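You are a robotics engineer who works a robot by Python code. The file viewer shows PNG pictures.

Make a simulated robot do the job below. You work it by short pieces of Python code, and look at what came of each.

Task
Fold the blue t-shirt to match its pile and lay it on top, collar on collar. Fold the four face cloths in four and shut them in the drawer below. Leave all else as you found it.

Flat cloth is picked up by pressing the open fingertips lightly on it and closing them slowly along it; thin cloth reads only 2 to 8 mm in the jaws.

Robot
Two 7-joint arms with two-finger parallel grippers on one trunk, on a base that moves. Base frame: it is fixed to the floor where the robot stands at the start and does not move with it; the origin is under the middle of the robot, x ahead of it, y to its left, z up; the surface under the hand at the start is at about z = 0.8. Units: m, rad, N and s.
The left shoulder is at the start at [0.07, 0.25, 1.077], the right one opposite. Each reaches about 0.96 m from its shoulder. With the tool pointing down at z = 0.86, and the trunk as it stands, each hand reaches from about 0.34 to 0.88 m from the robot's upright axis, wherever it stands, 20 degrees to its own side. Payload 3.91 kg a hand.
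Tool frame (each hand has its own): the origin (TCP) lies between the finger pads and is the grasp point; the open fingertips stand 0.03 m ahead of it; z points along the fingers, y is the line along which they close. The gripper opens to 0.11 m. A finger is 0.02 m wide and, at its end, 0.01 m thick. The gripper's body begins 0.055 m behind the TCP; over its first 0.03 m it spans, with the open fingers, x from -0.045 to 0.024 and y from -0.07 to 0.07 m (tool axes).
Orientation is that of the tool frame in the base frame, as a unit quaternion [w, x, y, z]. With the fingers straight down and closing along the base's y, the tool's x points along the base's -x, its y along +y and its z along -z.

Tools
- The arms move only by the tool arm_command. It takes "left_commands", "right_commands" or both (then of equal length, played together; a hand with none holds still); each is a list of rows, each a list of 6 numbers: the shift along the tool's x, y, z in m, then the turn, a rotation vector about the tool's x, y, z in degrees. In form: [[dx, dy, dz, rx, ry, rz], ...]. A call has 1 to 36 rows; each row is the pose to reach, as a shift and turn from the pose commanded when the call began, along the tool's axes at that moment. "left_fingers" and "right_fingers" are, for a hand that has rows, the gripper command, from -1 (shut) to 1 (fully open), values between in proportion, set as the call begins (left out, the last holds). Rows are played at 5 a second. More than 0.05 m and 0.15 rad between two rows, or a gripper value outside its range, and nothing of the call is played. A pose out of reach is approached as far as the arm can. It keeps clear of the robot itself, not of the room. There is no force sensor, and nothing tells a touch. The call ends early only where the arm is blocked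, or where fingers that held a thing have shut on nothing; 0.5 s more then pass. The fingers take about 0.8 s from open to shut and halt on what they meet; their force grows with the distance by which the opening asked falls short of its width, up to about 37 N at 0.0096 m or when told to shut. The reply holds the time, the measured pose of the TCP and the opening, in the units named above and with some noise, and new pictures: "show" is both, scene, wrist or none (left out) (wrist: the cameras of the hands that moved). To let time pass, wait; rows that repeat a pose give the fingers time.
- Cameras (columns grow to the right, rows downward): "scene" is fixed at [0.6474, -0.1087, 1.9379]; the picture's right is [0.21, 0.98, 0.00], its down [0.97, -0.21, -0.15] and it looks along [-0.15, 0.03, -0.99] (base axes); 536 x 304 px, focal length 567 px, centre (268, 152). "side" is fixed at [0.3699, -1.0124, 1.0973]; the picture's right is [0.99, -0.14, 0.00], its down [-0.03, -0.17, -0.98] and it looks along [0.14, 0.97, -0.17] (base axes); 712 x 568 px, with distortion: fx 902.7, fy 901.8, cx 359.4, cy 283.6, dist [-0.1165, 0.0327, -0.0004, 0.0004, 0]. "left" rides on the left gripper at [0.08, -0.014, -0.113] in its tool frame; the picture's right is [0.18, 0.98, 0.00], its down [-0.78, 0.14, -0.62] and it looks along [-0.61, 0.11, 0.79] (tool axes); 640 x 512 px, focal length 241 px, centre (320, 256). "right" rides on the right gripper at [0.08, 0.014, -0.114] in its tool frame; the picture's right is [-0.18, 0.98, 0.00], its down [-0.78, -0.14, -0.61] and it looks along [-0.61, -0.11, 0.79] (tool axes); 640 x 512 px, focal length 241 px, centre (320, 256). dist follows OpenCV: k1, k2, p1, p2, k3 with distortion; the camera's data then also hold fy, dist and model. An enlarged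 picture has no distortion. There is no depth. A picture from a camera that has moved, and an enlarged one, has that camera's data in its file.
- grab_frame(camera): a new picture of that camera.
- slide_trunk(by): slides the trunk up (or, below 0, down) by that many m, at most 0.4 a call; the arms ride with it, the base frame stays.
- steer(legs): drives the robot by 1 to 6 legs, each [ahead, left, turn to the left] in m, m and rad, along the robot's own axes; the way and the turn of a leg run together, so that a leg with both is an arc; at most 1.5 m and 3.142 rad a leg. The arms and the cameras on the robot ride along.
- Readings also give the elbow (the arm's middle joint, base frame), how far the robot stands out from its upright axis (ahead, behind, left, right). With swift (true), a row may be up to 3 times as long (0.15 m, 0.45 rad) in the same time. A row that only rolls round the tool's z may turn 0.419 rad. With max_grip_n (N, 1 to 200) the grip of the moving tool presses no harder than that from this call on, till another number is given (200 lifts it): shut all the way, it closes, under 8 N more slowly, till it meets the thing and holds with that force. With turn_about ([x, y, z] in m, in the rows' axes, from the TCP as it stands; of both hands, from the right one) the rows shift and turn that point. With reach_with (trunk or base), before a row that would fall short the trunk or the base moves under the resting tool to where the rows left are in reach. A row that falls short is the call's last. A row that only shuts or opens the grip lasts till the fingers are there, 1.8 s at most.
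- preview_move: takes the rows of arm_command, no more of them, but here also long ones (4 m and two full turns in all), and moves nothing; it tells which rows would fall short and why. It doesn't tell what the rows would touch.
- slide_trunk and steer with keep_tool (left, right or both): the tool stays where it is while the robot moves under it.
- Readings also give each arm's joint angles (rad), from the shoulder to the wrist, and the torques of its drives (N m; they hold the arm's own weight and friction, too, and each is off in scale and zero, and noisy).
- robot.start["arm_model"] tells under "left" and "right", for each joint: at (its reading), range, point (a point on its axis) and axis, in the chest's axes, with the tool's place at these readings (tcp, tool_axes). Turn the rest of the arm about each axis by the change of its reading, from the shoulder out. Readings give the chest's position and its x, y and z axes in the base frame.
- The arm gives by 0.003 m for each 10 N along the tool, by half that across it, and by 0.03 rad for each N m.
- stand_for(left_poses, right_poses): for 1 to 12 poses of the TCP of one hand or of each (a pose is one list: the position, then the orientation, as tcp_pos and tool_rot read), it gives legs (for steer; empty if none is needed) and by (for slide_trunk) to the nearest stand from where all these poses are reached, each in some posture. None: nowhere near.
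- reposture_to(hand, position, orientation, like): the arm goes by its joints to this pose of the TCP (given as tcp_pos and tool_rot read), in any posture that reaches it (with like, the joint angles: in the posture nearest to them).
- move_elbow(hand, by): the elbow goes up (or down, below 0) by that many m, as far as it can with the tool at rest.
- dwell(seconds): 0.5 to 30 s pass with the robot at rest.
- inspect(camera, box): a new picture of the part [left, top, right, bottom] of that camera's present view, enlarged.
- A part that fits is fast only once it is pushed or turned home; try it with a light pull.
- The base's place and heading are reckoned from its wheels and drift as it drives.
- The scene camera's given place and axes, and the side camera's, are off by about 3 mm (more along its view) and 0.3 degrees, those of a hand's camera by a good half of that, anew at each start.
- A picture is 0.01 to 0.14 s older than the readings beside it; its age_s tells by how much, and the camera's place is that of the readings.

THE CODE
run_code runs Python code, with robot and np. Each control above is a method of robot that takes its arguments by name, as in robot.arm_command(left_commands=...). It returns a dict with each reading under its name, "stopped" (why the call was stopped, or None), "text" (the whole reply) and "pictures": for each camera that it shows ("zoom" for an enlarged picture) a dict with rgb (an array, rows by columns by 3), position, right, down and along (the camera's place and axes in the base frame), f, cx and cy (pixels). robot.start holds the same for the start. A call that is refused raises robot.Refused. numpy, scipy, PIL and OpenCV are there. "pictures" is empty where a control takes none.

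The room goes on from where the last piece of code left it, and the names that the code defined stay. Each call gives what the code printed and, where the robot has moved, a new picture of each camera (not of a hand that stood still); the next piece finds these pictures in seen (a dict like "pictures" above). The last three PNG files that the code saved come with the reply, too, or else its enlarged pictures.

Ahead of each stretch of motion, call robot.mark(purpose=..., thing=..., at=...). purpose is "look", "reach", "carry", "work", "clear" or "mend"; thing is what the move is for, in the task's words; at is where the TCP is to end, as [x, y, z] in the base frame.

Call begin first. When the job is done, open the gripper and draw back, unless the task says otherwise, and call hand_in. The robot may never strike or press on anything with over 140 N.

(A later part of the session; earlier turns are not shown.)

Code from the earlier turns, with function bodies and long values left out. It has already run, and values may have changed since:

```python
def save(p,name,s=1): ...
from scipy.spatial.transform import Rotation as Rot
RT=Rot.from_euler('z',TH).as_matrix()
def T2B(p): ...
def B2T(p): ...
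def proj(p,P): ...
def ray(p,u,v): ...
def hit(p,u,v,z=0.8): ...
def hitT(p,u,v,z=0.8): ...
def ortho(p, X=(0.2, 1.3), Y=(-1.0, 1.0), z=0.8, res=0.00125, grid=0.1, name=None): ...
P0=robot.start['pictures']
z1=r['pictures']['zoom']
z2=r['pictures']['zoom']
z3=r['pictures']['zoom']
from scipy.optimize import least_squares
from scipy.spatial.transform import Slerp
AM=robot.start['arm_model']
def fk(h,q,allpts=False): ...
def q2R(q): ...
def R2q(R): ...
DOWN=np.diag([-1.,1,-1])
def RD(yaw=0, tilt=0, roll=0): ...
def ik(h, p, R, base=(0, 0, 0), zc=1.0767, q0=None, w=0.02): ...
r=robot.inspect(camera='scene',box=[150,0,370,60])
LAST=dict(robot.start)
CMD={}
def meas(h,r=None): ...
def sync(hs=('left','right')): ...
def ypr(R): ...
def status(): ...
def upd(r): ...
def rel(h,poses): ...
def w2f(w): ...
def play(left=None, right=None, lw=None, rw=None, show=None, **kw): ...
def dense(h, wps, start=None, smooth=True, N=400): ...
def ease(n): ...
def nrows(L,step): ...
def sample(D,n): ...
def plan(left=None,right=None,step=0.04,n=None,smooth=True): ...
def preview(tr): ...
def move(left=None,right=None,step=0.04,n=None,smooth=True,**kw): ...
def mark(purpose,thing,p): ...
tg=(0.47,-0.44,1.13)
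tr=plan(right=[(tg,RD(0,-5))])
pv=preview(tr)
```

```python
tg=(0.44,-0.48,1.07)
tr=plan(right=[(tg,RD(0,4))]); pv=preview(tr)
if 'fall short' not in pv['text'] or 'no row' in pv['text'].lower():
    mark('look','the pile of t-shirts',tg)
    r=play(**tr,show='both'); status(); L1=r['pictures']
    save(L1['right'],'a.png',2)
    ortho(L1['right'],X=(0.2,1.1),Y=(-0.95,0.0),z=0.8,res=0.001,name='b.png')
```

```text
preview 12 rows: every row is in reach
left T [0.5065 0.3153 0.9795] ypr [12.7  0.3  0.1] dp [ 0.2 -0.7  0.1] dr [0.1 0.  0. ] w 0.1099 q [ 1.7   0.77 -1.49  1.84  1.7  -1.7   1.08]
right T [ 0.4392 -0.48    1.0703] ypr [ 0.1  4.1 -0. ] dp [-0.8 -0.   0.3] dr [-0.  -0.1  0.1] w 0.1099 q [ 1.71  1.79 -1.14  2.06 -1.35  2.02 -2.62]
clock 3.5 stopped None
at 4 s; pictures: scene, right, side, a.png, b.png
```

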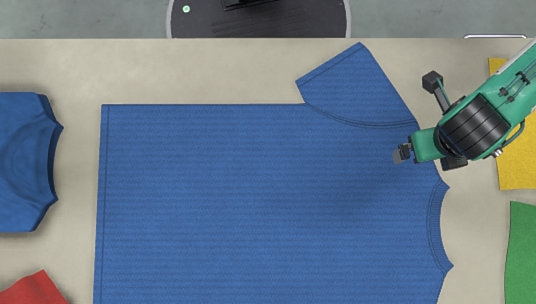

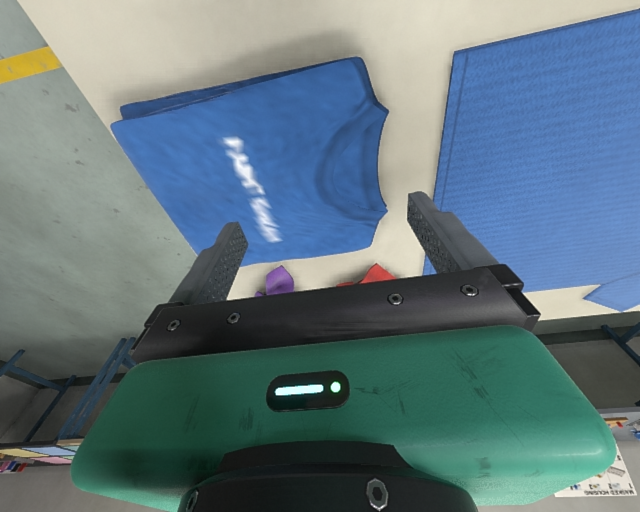

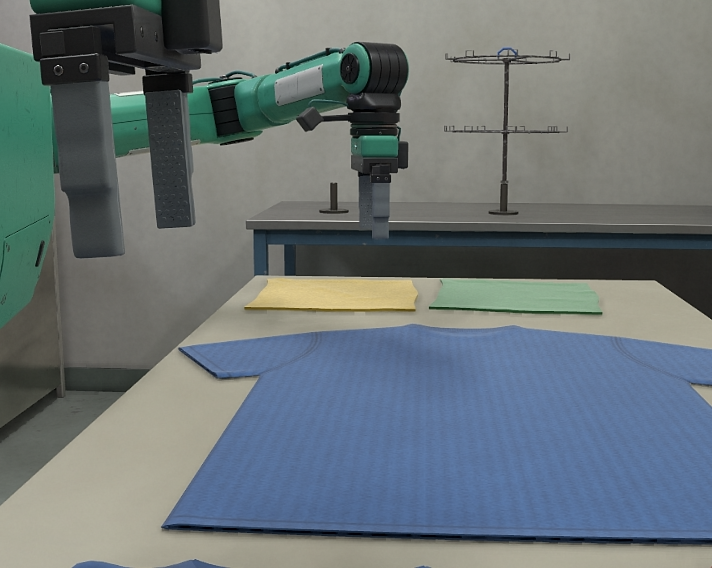

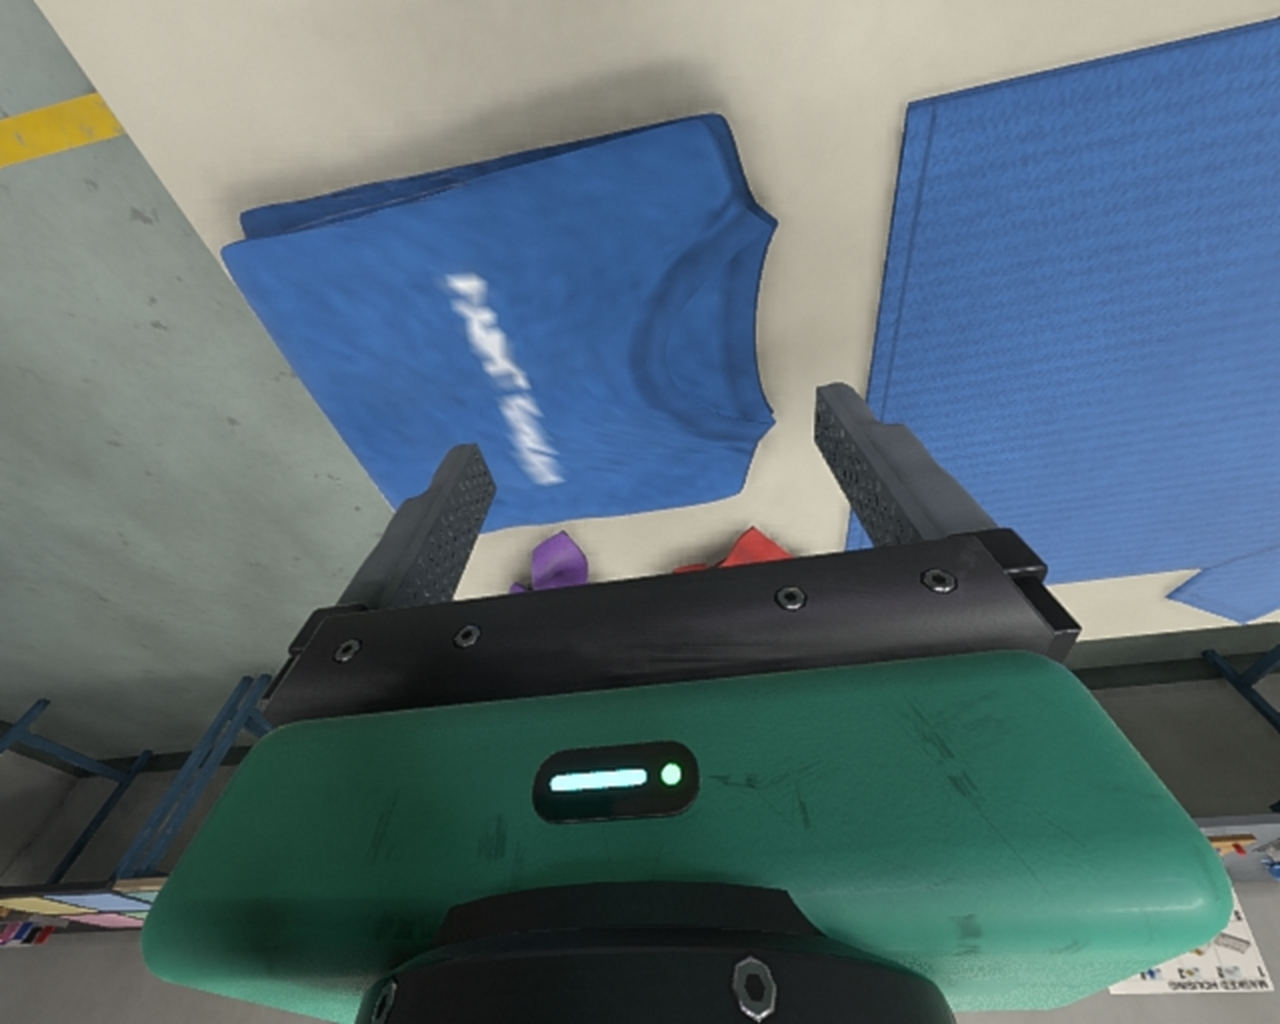

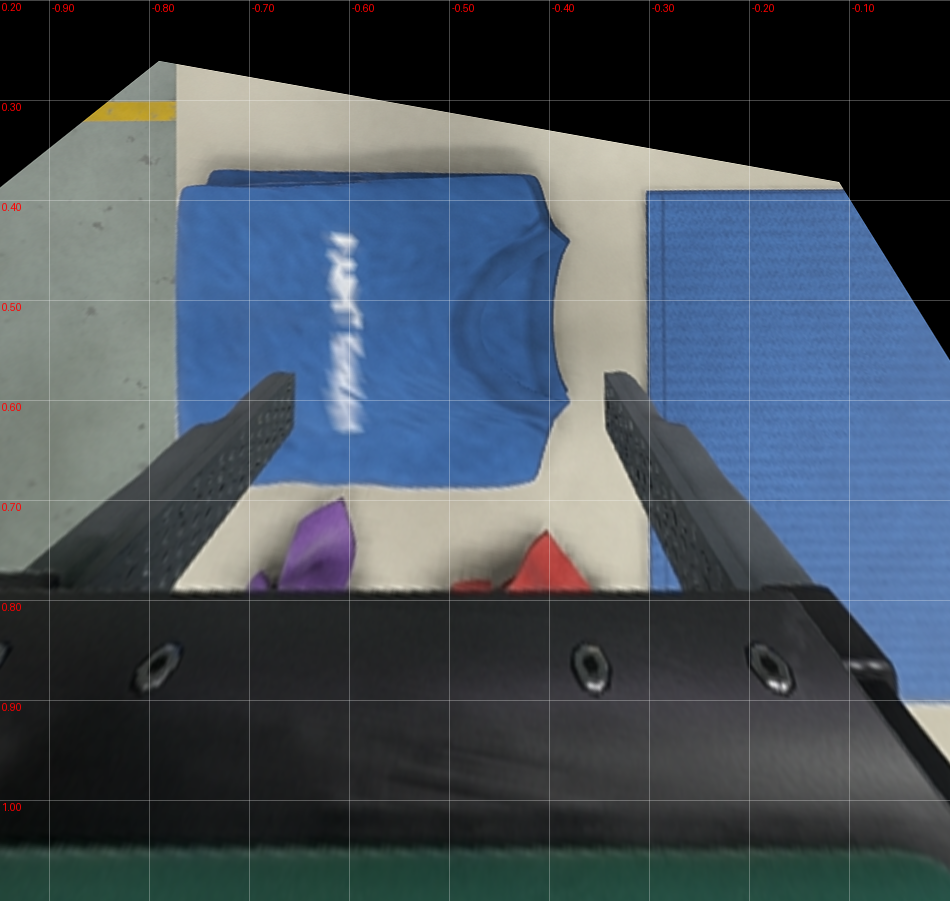

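```python
def tri(obs):
    A=np.zeros((3,3)); b=np.zeros(3); L=[]
    for p,u,v in obs:
        d=ray(p,u,v); d=d/np.linalg.norm(d); M=np.eye(3)-np.outer(d,d); A+=M; b+=M@p['position']; L.append((M,p['position']))
    x=np.linalg.solve(A,b); return B2T(x).round(4),[round(float(np.linalg.norm(M@(x-o))),4) for M,o in L]
def zoom(cam,box,name=None,s=1):
    z=robot.inspect(camera=cam,box=[int(b) for b in box])['pictures']['zoom']
    if name: save(z,name,s)
    return z
zs=zoom('scene',[0,80,280,240],'a.png',2); zr=zoom('right',[200,30,500,270],'b.png',2)
ortho(L1['scene'],X=(0.2,0.8),Y=(-0.55,0.6),z=0.805,res=0.0007,grid=0.05,name='c.png')
```

```text
at 4 s; pictures: a.png, b.png, c.png
```

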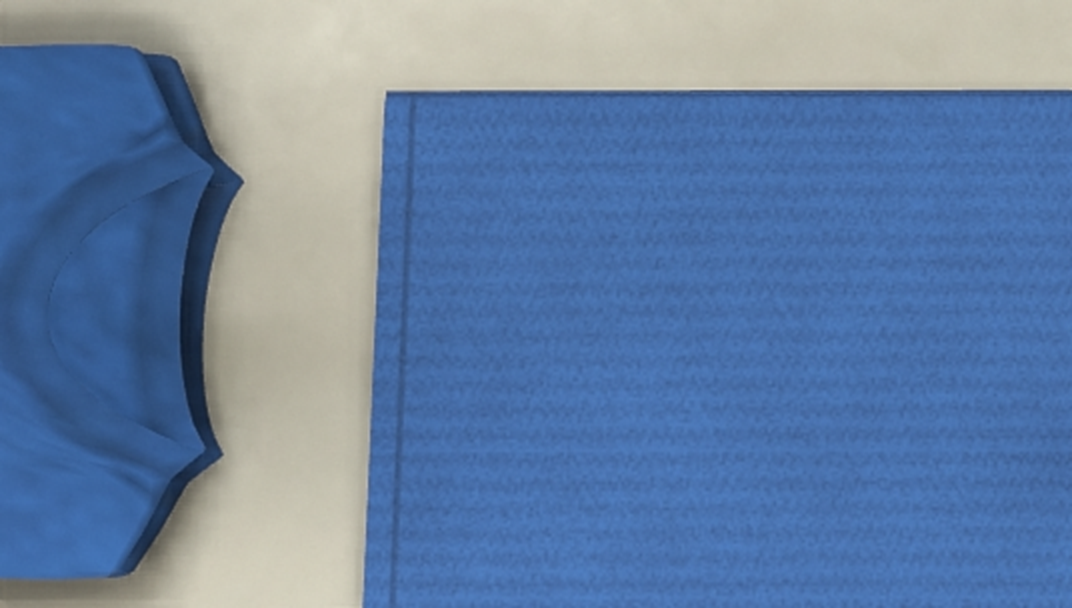

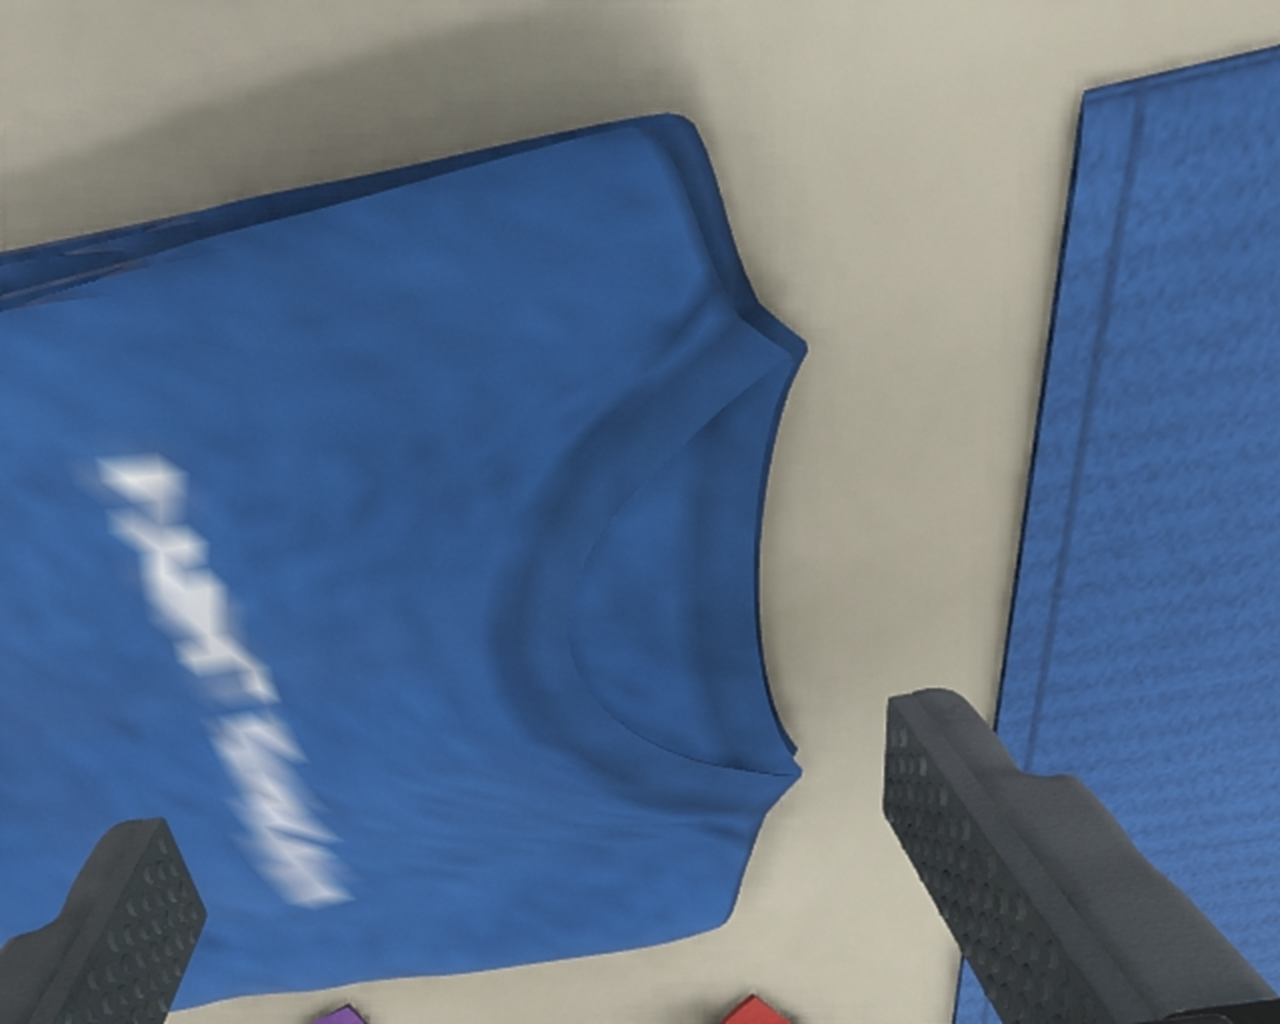

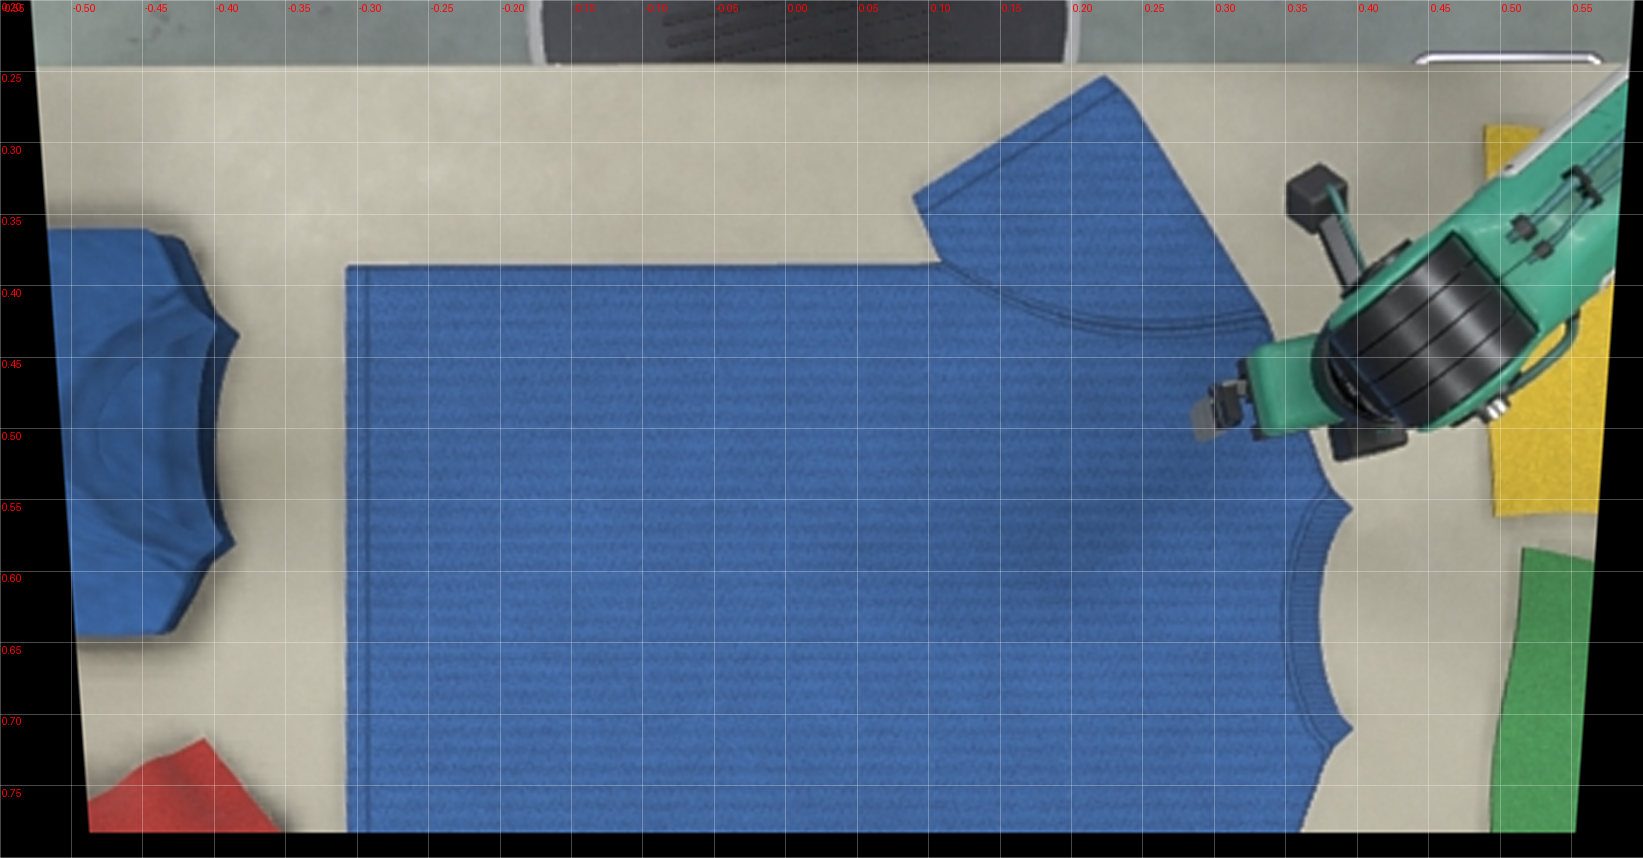

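```python
R0=P0['right']; R1=L1['right']; S=L1['scene']; SD=L1['side']
print('hem corner scene+r1',tri([(zs,386/2,92/2),(zr,1085/2,92/2)]))
print('hem corner r0+r1',tri([(R0,213/2,62/2),(zr,1085/2,92/2)]))
print('hem corner scene+r0',tri([(R0,213/2,62/2),(zs,386/2,92/2)]))
print('hem corner scene+side',tri([(SD,163,524),(zs,386/2,92/2)]))
print('armpit r0+scene',tri([(R0,1160/2,100/2),(S,915/3,310/3)]))
print('armpit side+scene',tri([(SD,259,375),(S,915/3,310/3)]))
print('collar tip left+scene',tri([(P0['left'],714/2,435/2),(S,1350/3,563/3)]))
print('collar tip left+side',tri([(P0['left'],714/2,435/2),(SD,413,324)]))
print('pile top collar near',tri([(zs,212/2,168/2),(zr,792/2,356/2)]))
print('pile top collar far',tri([(zs,208/2,447/2),(zr,801/2,773/2)]))
print('pile low collar near',tri([(zs,243/2,182/2),(zr,807/2,348/2)]))
print('pile far shoulder',tri([(zs,112/2,575/2),(zr,727/2,922/2)]))
print('pile near shoulder',tri([(zs,136/2,48/2),(zr,645/2,128/2)]))
print('pile neck front',tri([(zs,48/2,305/2),(zr,570/2,610/2)]))
for z in (0.82,0.835):
    ortho(R1,X=(0.3,0.75),Y=(-0.85,-0.25),z=z,res=0.0006,grid=0.05,name=f'a{z}.png')
```

```text
Traceback (most recent call last):
  File "code8", line 2, in <module>
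    R0=P0['right']; R1=L1['right']; S=L1['scene']; SD=L1['side']
                                                      ~~^^^^^^^^
KeyError: 'side'
at 4 s; pictures: none, as the robot has not moved
```

```python
R0=P0['right']; R1=L1['right']; S=L1['scene']; SD=P0['side']
print('hem corner scene+r1',tri([(zs,386/2,92/2),(zr,1085/2,92/2)]))
print('hem corner r0+r1',tri([(R0,213/2,62/2),(zr,1085/2,92/2)]))
print('hem corner scene+r0',tri([(R0,213/2,62/2),(zs,386/2,92/2)]))
print('hem corner scene+side',tri([(SD,163,524),(zs,386/2,92/2)]))
print('armpit r0+scene',tri([(R0,1160/2,100/2),(S,915/3,310/3)]))
print('armpit side+scene',tri([(SD,259,375),(S,915/3,310/3)]))
print('collar tip left+scene',tri([(P0['left'],714/2,435/2),(S,1350/3,563/3)]))
print('collar tip left+side',tri([(P0['left'],714/2,435/2),(SD,413,324)]))
print('pile top collar near',tri([(zs,212/2,168/2),(zr,792/2,356/2)]))
print('pile top collar far',tri([(zs,208/2,447/2),(zr,801/2,773/2)]))
print('pile low collar near',tri([(zs,243/2,182/2),(zr,807/2,348/2)]))
print('pile far shoulder',tri([(zs,112/2,575/2),(zr,727/2,922/2)]))
print('pile near shoulder',tri([(zs,136/2,48/2),(zr,645/2,128/2)]))
print('pile neck front',tri([(zs,48/2,305/2),(zr,570/2,610/2)]))
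for z in (0.835,):
    ortho(R1,X=(0.3,0.75),Y=(-0.85,-0.25),z=z,res=0.0006,grid=0.05,name=f'a.png')
```

```text
hem corner scene+r1 (array([ 0.3885, -0.3069,  0.81  ]), [0.0017, 0.0017])
hem corner r0+r1 (array([ 0.3905, -0.3052,  0.8042]), [0.0001, 0.0001])
hem corner scene+r0 (array([ 0.3881, -0.3063,  0.805 ]), [0.0026, 0.0026])
hem corner scene+side (array([ 0.3882, -0.3063,  0.8083]), [0.0017, 0.0017])
armpit r0+scene (array([0.386 , 0.1079, 0.8105]), [0.0008, 0.0008])
armpit side+scene (array([0.3851, 0.1085, 0.8051]), [0.0011, 0.0011])
collar tip left+scene (array([0.5574, 0.3934, 0.8094]), [0.002, 0.002])
collar tip left+side (array([0.5619, 0.3936, 0.8049]), [0.0024, 0.0024])
pile top collar near (array([ 0.4339, -0.3903,  0.8307]), [0.0016, 0.0016])
pile top collar far (array([ 0.5799, -0.3855,  0.8302]), [0.0025, 0.0025])
pile low collar near (array([ 0.4374, -0.3813,  0.8101]), [0.0017, 0.0017])
pile far shoulder (array([ 0.6429, -0.4216,  0.8432]), [0.0016, 0.0016])
pile near shoulder (array([ 0.3724, -0.4296,  0.8411]), [0.0019, 0.0019])
pile neck front (array([ 0.5031, -0.4691,  0.8281]), [0.0026, 0.0026])
at 4 s; pictures: a.png
```

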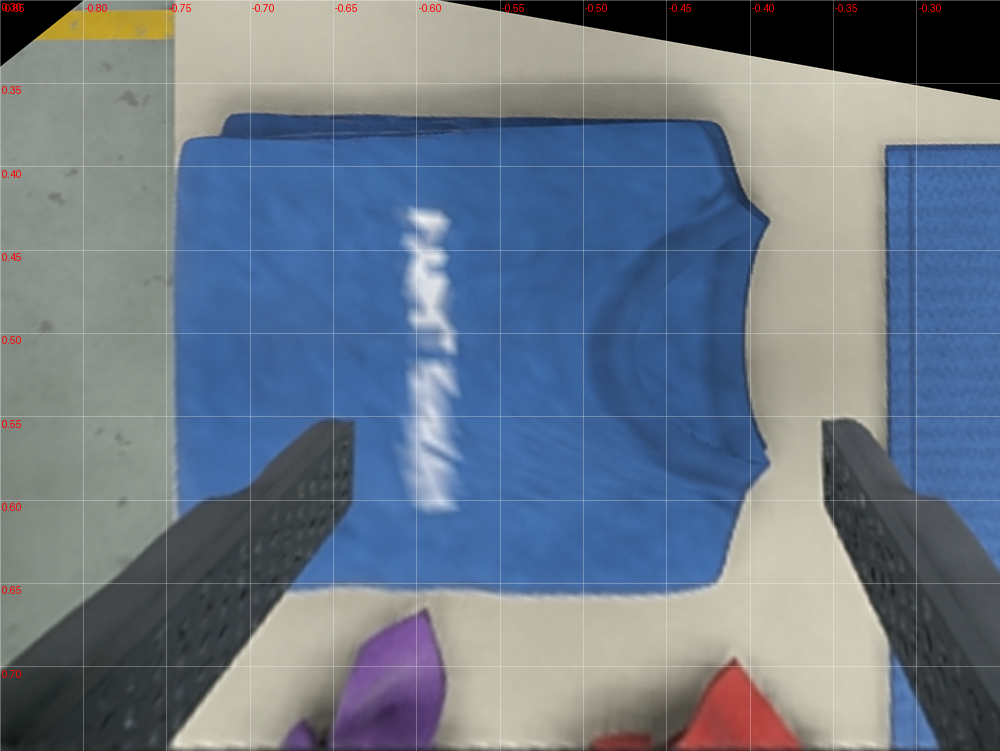

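```python
ZT=0.800
def tipTCP(tip,R):
    # TCP for which the lowest edge of the fingertips is at tip's height, and the tips' middle above tip's place
    p=np.array(tip,float)-R[:,2]*0.03
    p[2]+=0.01*abs(R[2,0])
    return p
def arc(p0,p1,H,a0,a1,n,u=None):
    # fingertip path from p0 to p1 over a half ellipse of height H; angles (yaw,tilt,roll) from a0 to a1
    p0=np.array(p0,float); p1=np.array(p1,float); out=[]
    for t in (ease(n) if u is None else u):
        s=0.65*(1-np.cos(np.pi*t))/2+0.35*t
        p=p0+(p1-p0)*s; p[2]+=H*np.sin(np.pi*t)
        R=RD(*(np.array(a0)+(np.array(a1)-np.array(a0))*t))
        out.append((tipTCP(p,R),R))
    return out
gL=np.array([0.298,0.207,ZT]); gR=np.array([0.404,-0.270,ZT]); MX=0.498
aL=(0,0,0); aR=(0,0,0)
hov=plan(left=[(gL+[0.02,0.01,0.12],RD(*aL)),(gL+[0,0,0.06],RD(*aL))],right=[(gR+[0.005,-0.03,0.14],RD(*aR)),(gR+[0,0,0.06],RD(*aR))])
eL=np.array([2*MX-gL[0],gL[1],ZT+0.02]); eR=np.array([2*MX-gR[0],gR[1],ZT+0.02])
fl=arc(gL,eL,0.16,aL,(0,-22,0),20); fr=arc(gR,eR,0.07,aR,(0,-30,0),20)
preview({'left':hov['left']+fl,'right':hov['right']+fr})
```

```text
preview 30 rows: every row is in reach
at 4 s; pictures: scene, side
```

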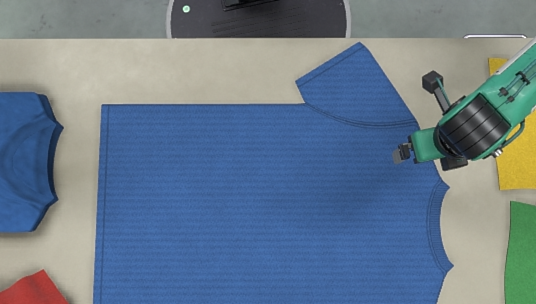

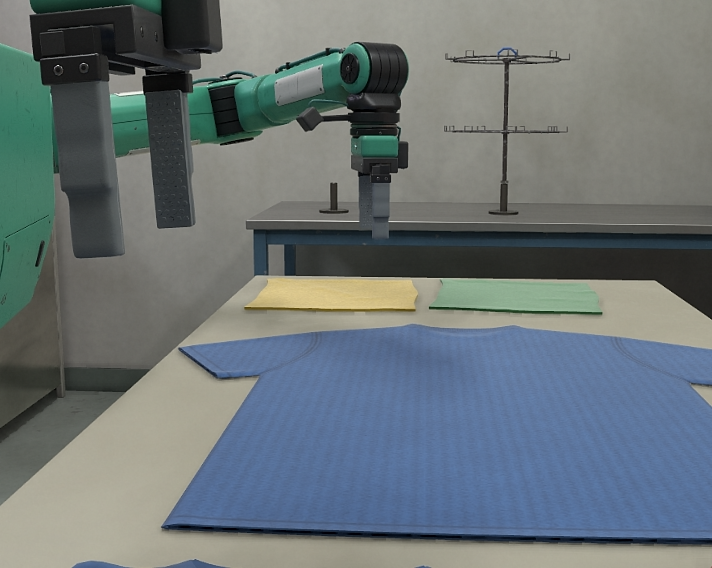

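```python
hov=plan(left=[(gL+[0.03,0.015,0.11],RD(*aL)),(gL+[0,0,0.052],RD(*aL))],right=[(gR+[0.005,-0.04,0.13],RD(*aR)),(gR+[0,0,0.052],RD(*aR))])
mark('reach','the blue t-shirt: near cuff and hem corner',gL+[0,0,0.03])
r=play(**hov,lw=0.045,rw=0.045,show='both'); status(); L2=r['pictures']
print(LAST['left_joint torques'],LAST['right_joint torques'])
zoom('side',[100,300,400,560],'a.png')
ortho(L2['left'],X=(0.2,0.45),Y=(0.05,0.35),z=0.805,res=0.0004,grid=0.02,name='b.png')
ortho(L2['right'],X=(0.3,0.55),Y=(-0.42,-0.12),z=0.805,res=0.0004,grid=0.02,name='c.png')
```

```text
left T [0.2977 0.2072 0.8526] ypr [0.1 0.2 0.3] dp [-0.3  0.2  0.6] dr [ 0.3 -0.2  0.1] w 0.0447 q [ 1.51  0.74 -1.64  2.49  1.45 -1.54  1.53]
right T [ 0.4034 -0.2697  0.8525] ypr [-0.2  0.2  0.1] dp [-0.6  0.3  0.5] dr [ 0.1 -0.2 -0.2] w 0.0455 q [ 1.32  1.51 -1.44  2.5  -1.68  1.51 -1.93]
clock 6.7 stopped None
[23.48, 1.07, 7.27, 1.81, 0.24, -0.08, 0.08] [5.22, 3.52, 8.37, 0.92, 0.06, 0.02, 0.14]
at 7 s; pictures: scene, right, left, side, a.png, b.png, c.png
```

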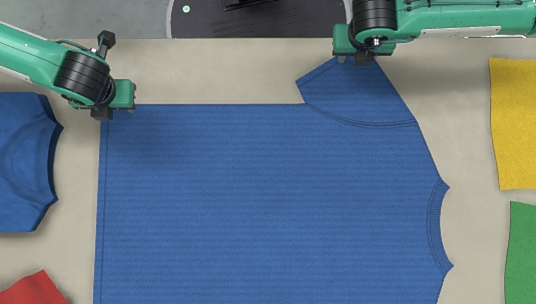

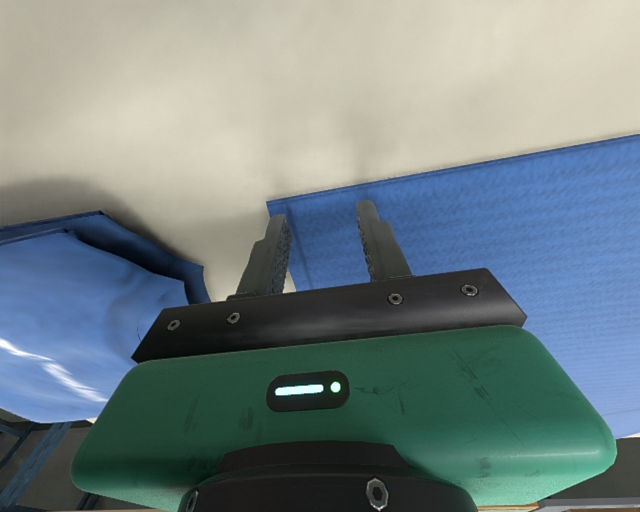

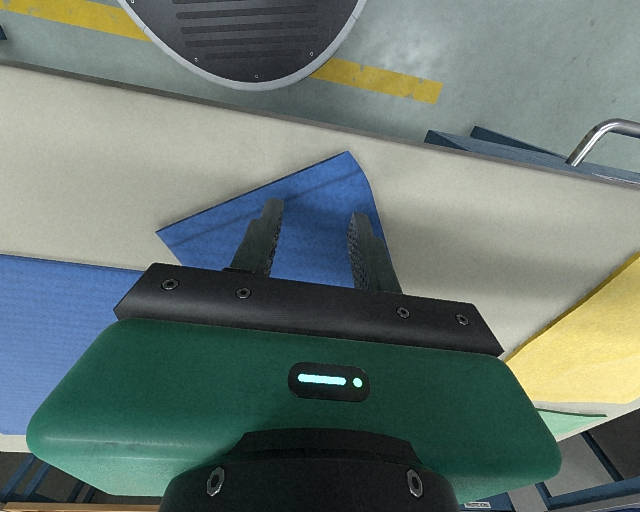

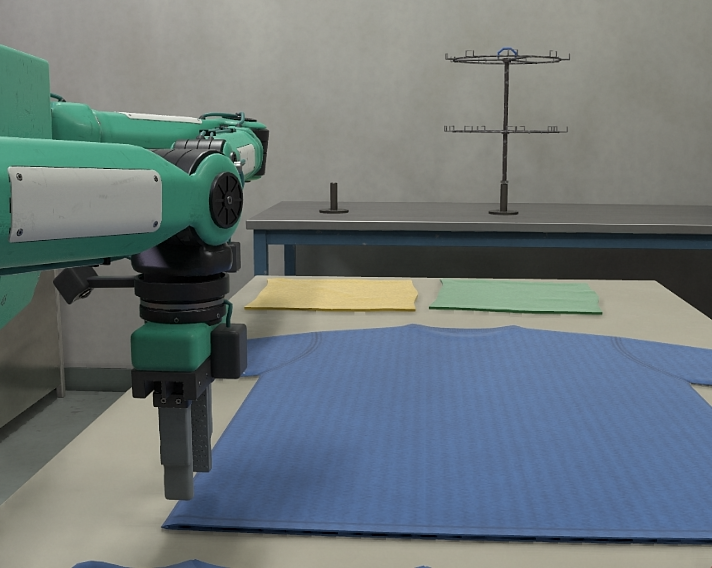

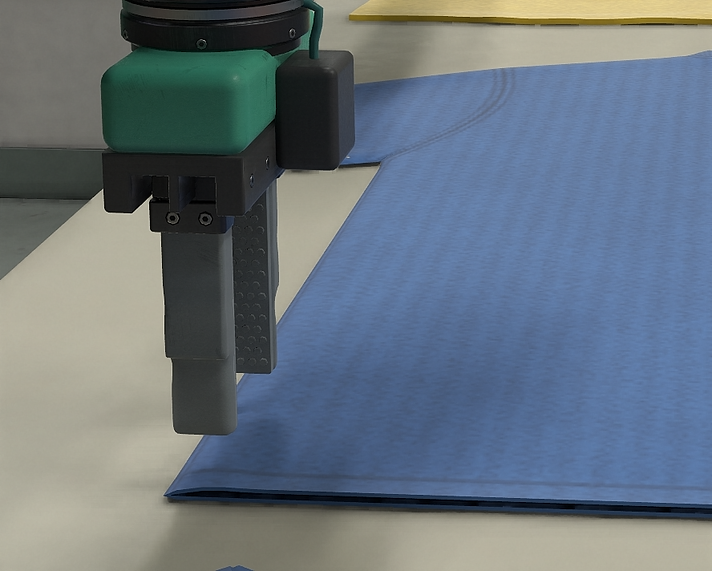

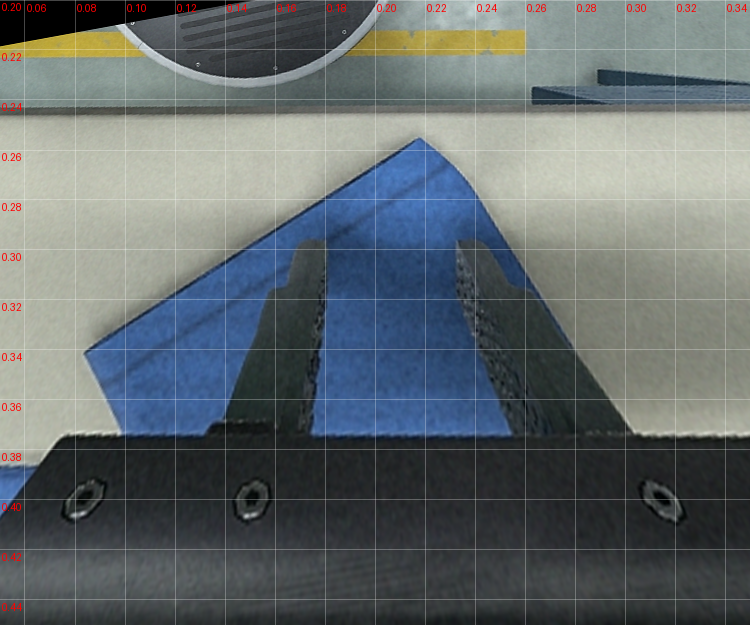

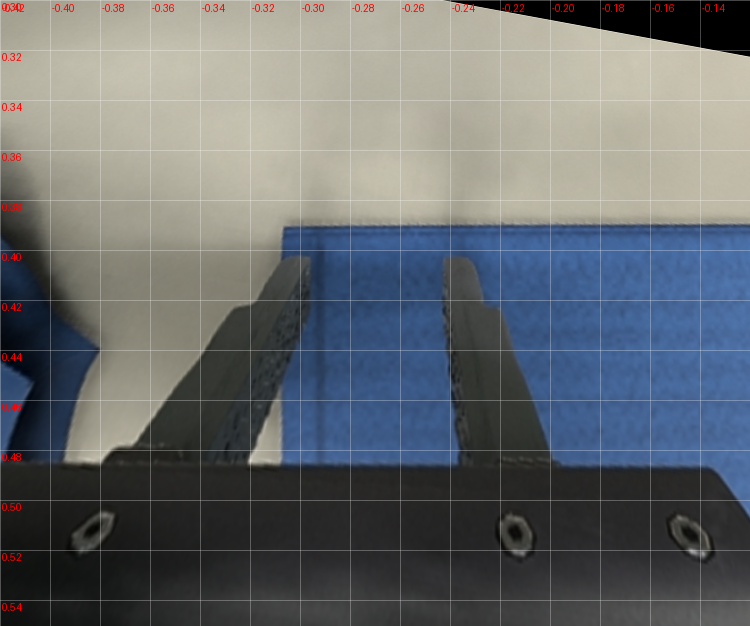

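```python
def line(h,p,R=None,n=3):
    p0,R0=CMD[h]; R=R0 if R is None else R
    sl=Slerp([0,1],Rot.from_matrix(np.array([R0,R])))
    return [(p0+(np.array(p)-p0)*u,sl(min(u,1)).as_matrix()) for u in ease(n)]
gL=np.array([0.298,0.203,ZT]); gR=np.array([0.405,-0.270,ZT])
r=play(left=line('left',gL+[0,0,0.0305],n=3),right=line('right',gR+[0,0,0.0305],n=3)); status()
print(LAST['left_joint torques'],LAST['right_joint torques'])
zoom('side',[130,450,260,555],'a.png'); zoom('left',[230,130,410,274],'b.png'); zoom('right',[230,130,410,274],'c.png')
```

```text
left T [0.2973 0.2039 0.834 ] ypr [0.1 0.3 0.2] dp [-0.7  0.9  3.5] dr [ 0.2 -0.3  0.1] w 0.0447 q [ 1.47  0.73 -1.67  2.48  1.39 -1.53  1.54]
right T [ 0.4044 -0.2699  0.8334] ypr [-0.2  0.4  0.2] dp [-0.6  0.1  2.9] dr [ 0.2 -0.4 -0.2] w 0.0455 q [ 1.27  1.5  -1.47  2.49 -1.74  1.47 -1.93]
clock 7.5 stopped None
[20.47, 0.8, 5.07, 1.86, 0.21, 0.16, 0.04] [4.22, 3.87, 7.31, 1.61, 0.28, -0.04, 0.16]
at 8 s; pictures: scene, right, left, side, a.png, b.png, c.png
```

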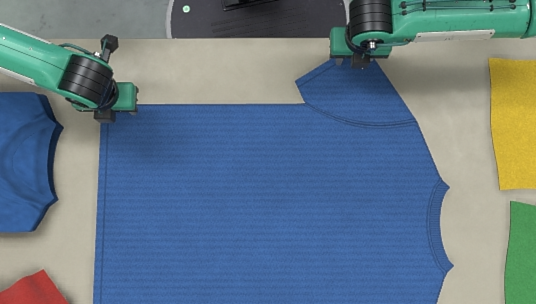

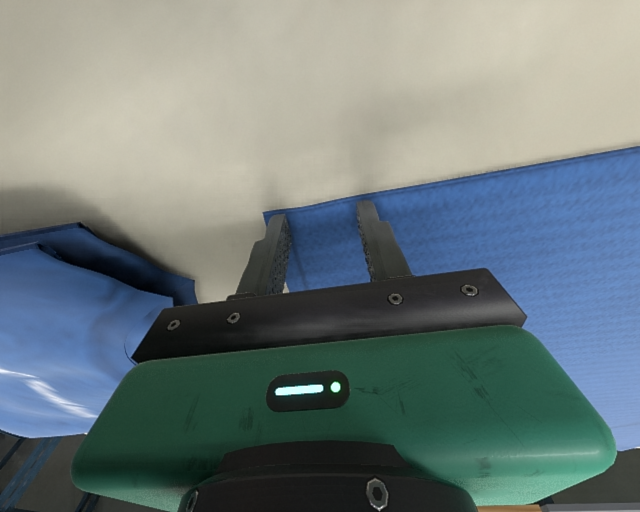

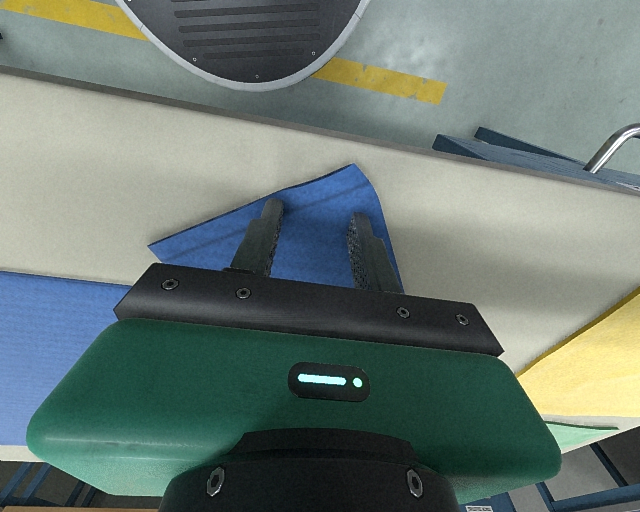

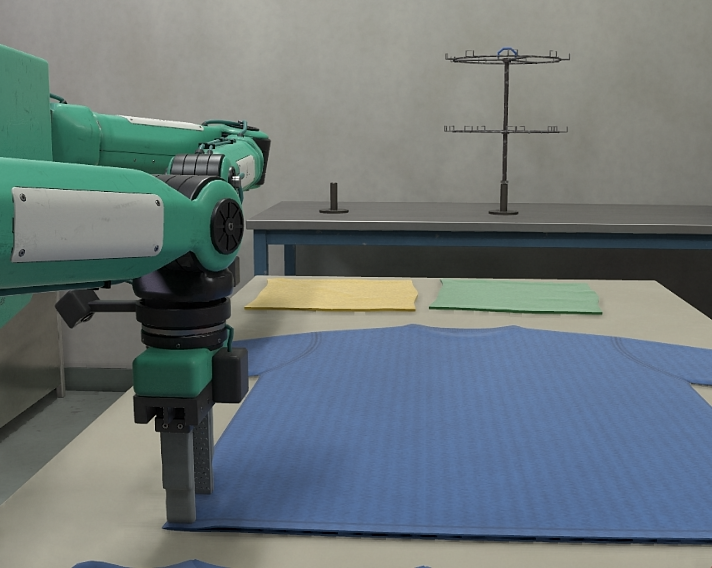

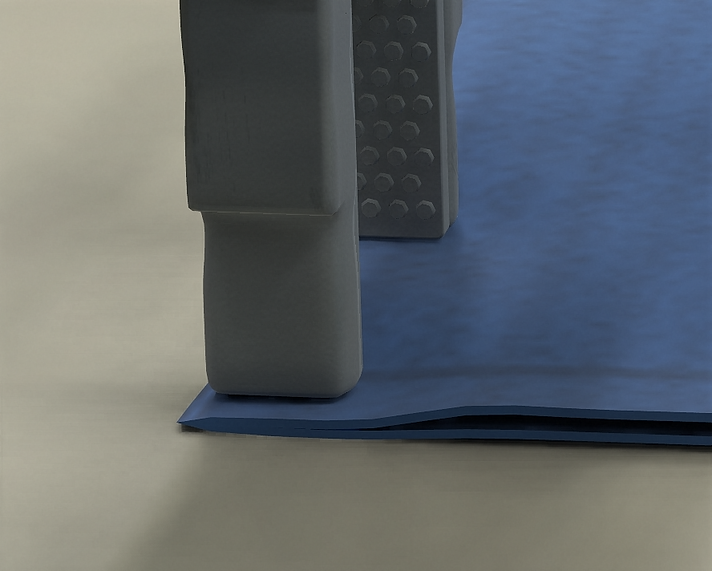

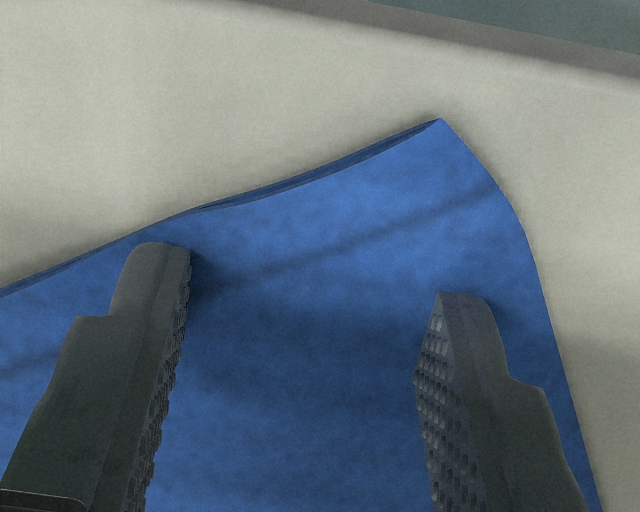

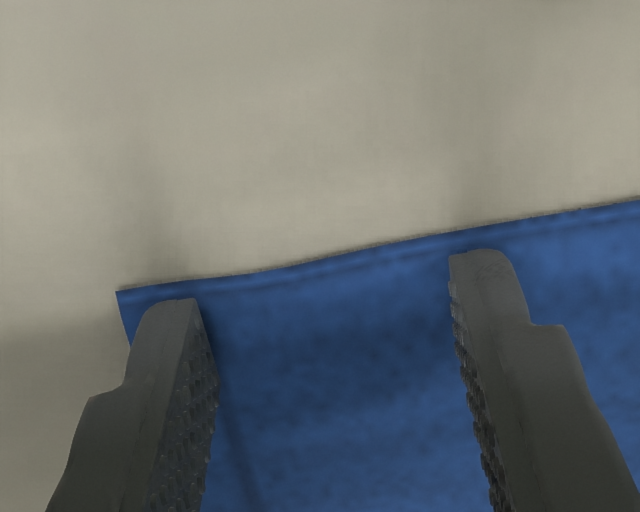

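```python
def hold(h,n=1): return [CMD[h]]*n
r=play(left=hold('left'),right=hold('right'),lw=0,rw=0,max_grip_n=7); status()
r=play(left=hold('left'),right=hold('right'),lw=0,rw=0,max_grip_n=30); status()
zoom('side',[130,450,260,555],'a.png'); zoom('left',[230,130,410,274],'b.png'); zoom('right',[230,130,410,274],'c.png')
```

```text
left T [0.2977 0.2035 0.834 ] ypr [-0.2  0.4 -0.3] dp [-0.3  0.5  3.5] dr [-0.3 -0.4 -0.2] w 0.0046 q [ 1.47  0.74 -1.66  2.48  1.39 -1.52  1.53]
right T [ 0.4049 -0.27    0.8336] ypr [0.1 0.3 0.3] dp [-0.1 -0.   3.1] dr [ 0.3 -0.3  0.1] w 0.0049 q [ 1.27  1.5  -1.46  2.48 -1.74  1.46 -1.94]
clock 11.6 stopped None
left T [0.2974 0.2036 0.8341] ypr [-0.2  0.2  0. ] dp [-0.6  0.6  3.6] dr [ 0.  -0.2 -0.2] w 0.0038 q [ 1.47  0.73 -1.66  2.48  1.39 -1.53  1.53]
right T [ 0.4047 -0.27    0.8336] ypr [-0.   0.2  0.3] dp [-0.3 -0.   3.1] dr [ 0.3 -0.2 -0. ] w 0.0035 q [ 1.27  1.5  -1.46  2.48 -1.74  1.47 -1.93]
clock 12.4 stopped None
at 12 s; pictures: scene, right, left, side, a.png, b.png, c.png
```

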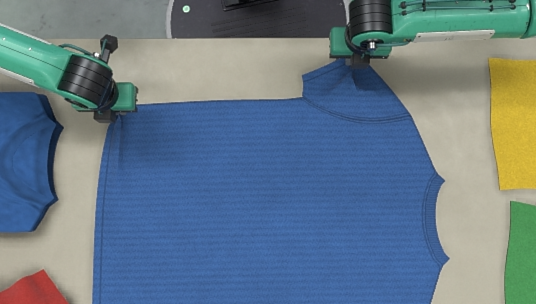

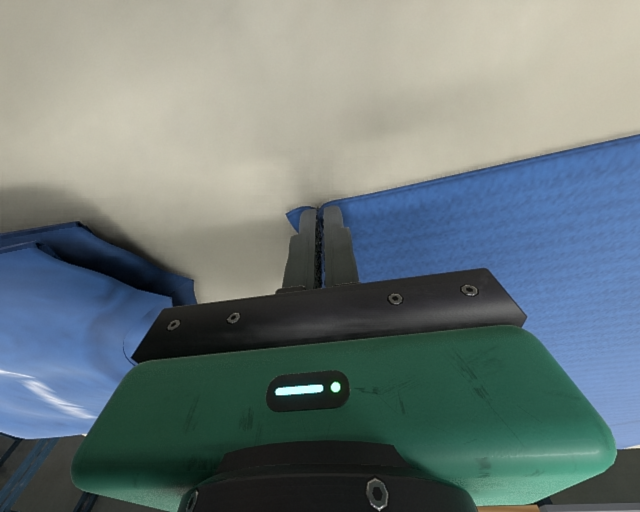

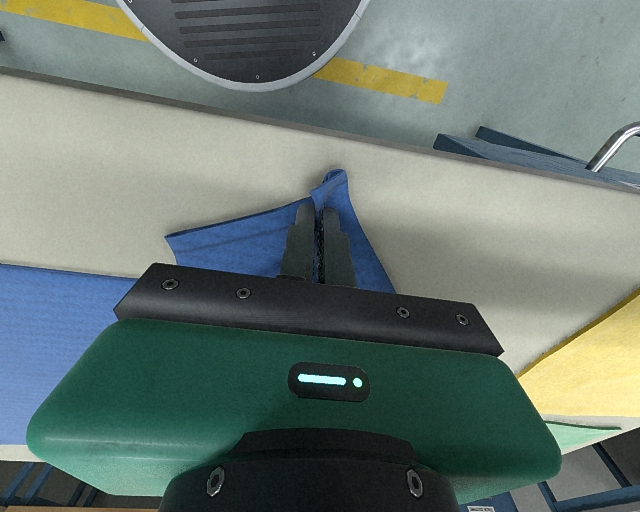

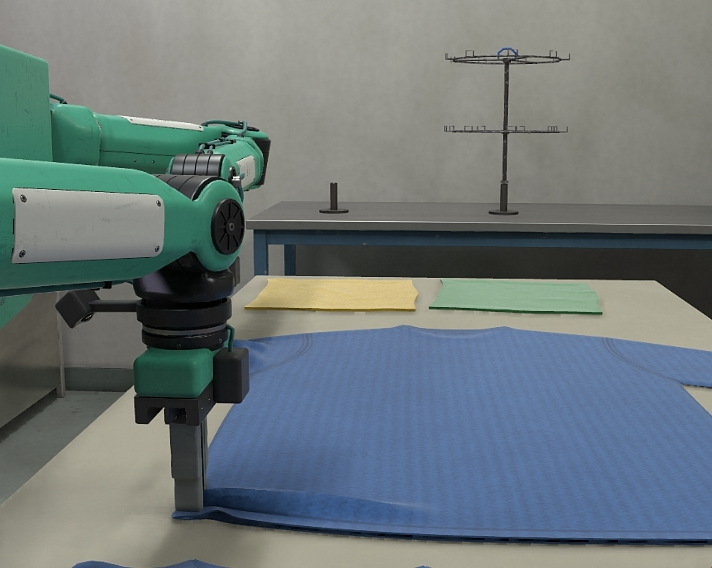

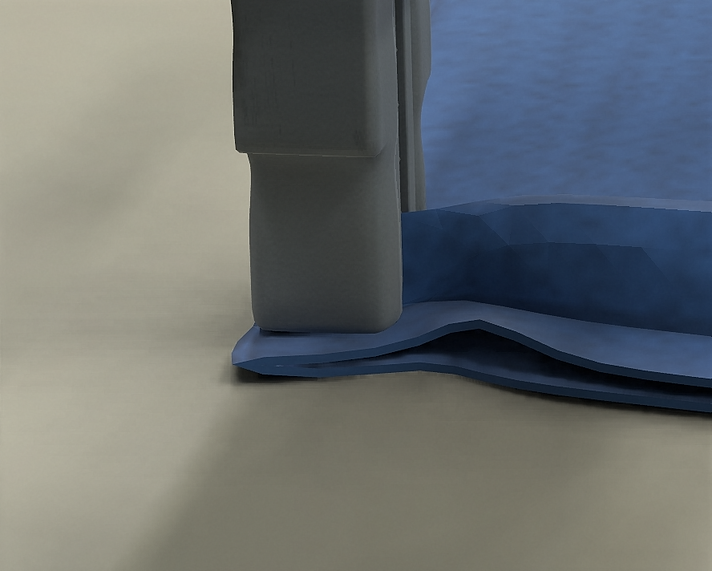

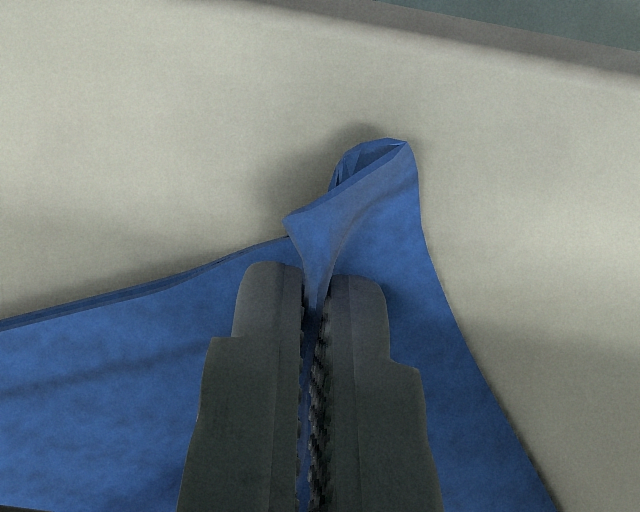

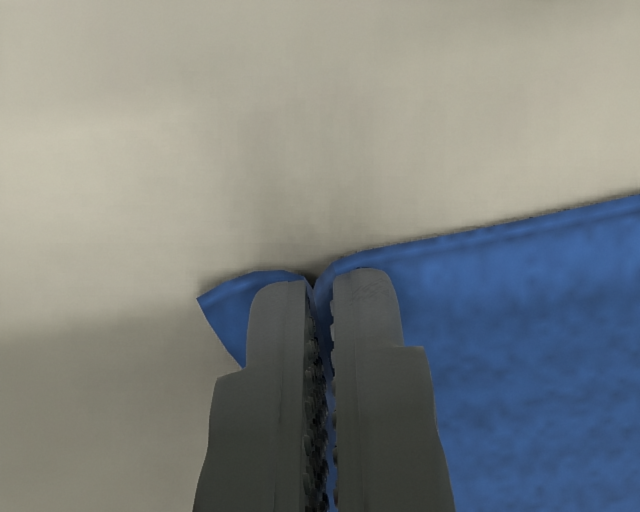

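```python
def grab(c): return robot.grab_frame(camera=c)['pictures'][c]
ortho(seen['scene'],X=(0.2,0.8),Y=(-0.55,0.6),z=0.805,res=0.0007,grid=0.05,name='a.png')
ortho(seen['side'],X=(0.2,1.1),Y=(-0.45,0.55),z=0.805,res=0.001,grid=0.05,name='b.png')
```

```text
at 12 s; pictures: a.png, b.png
```

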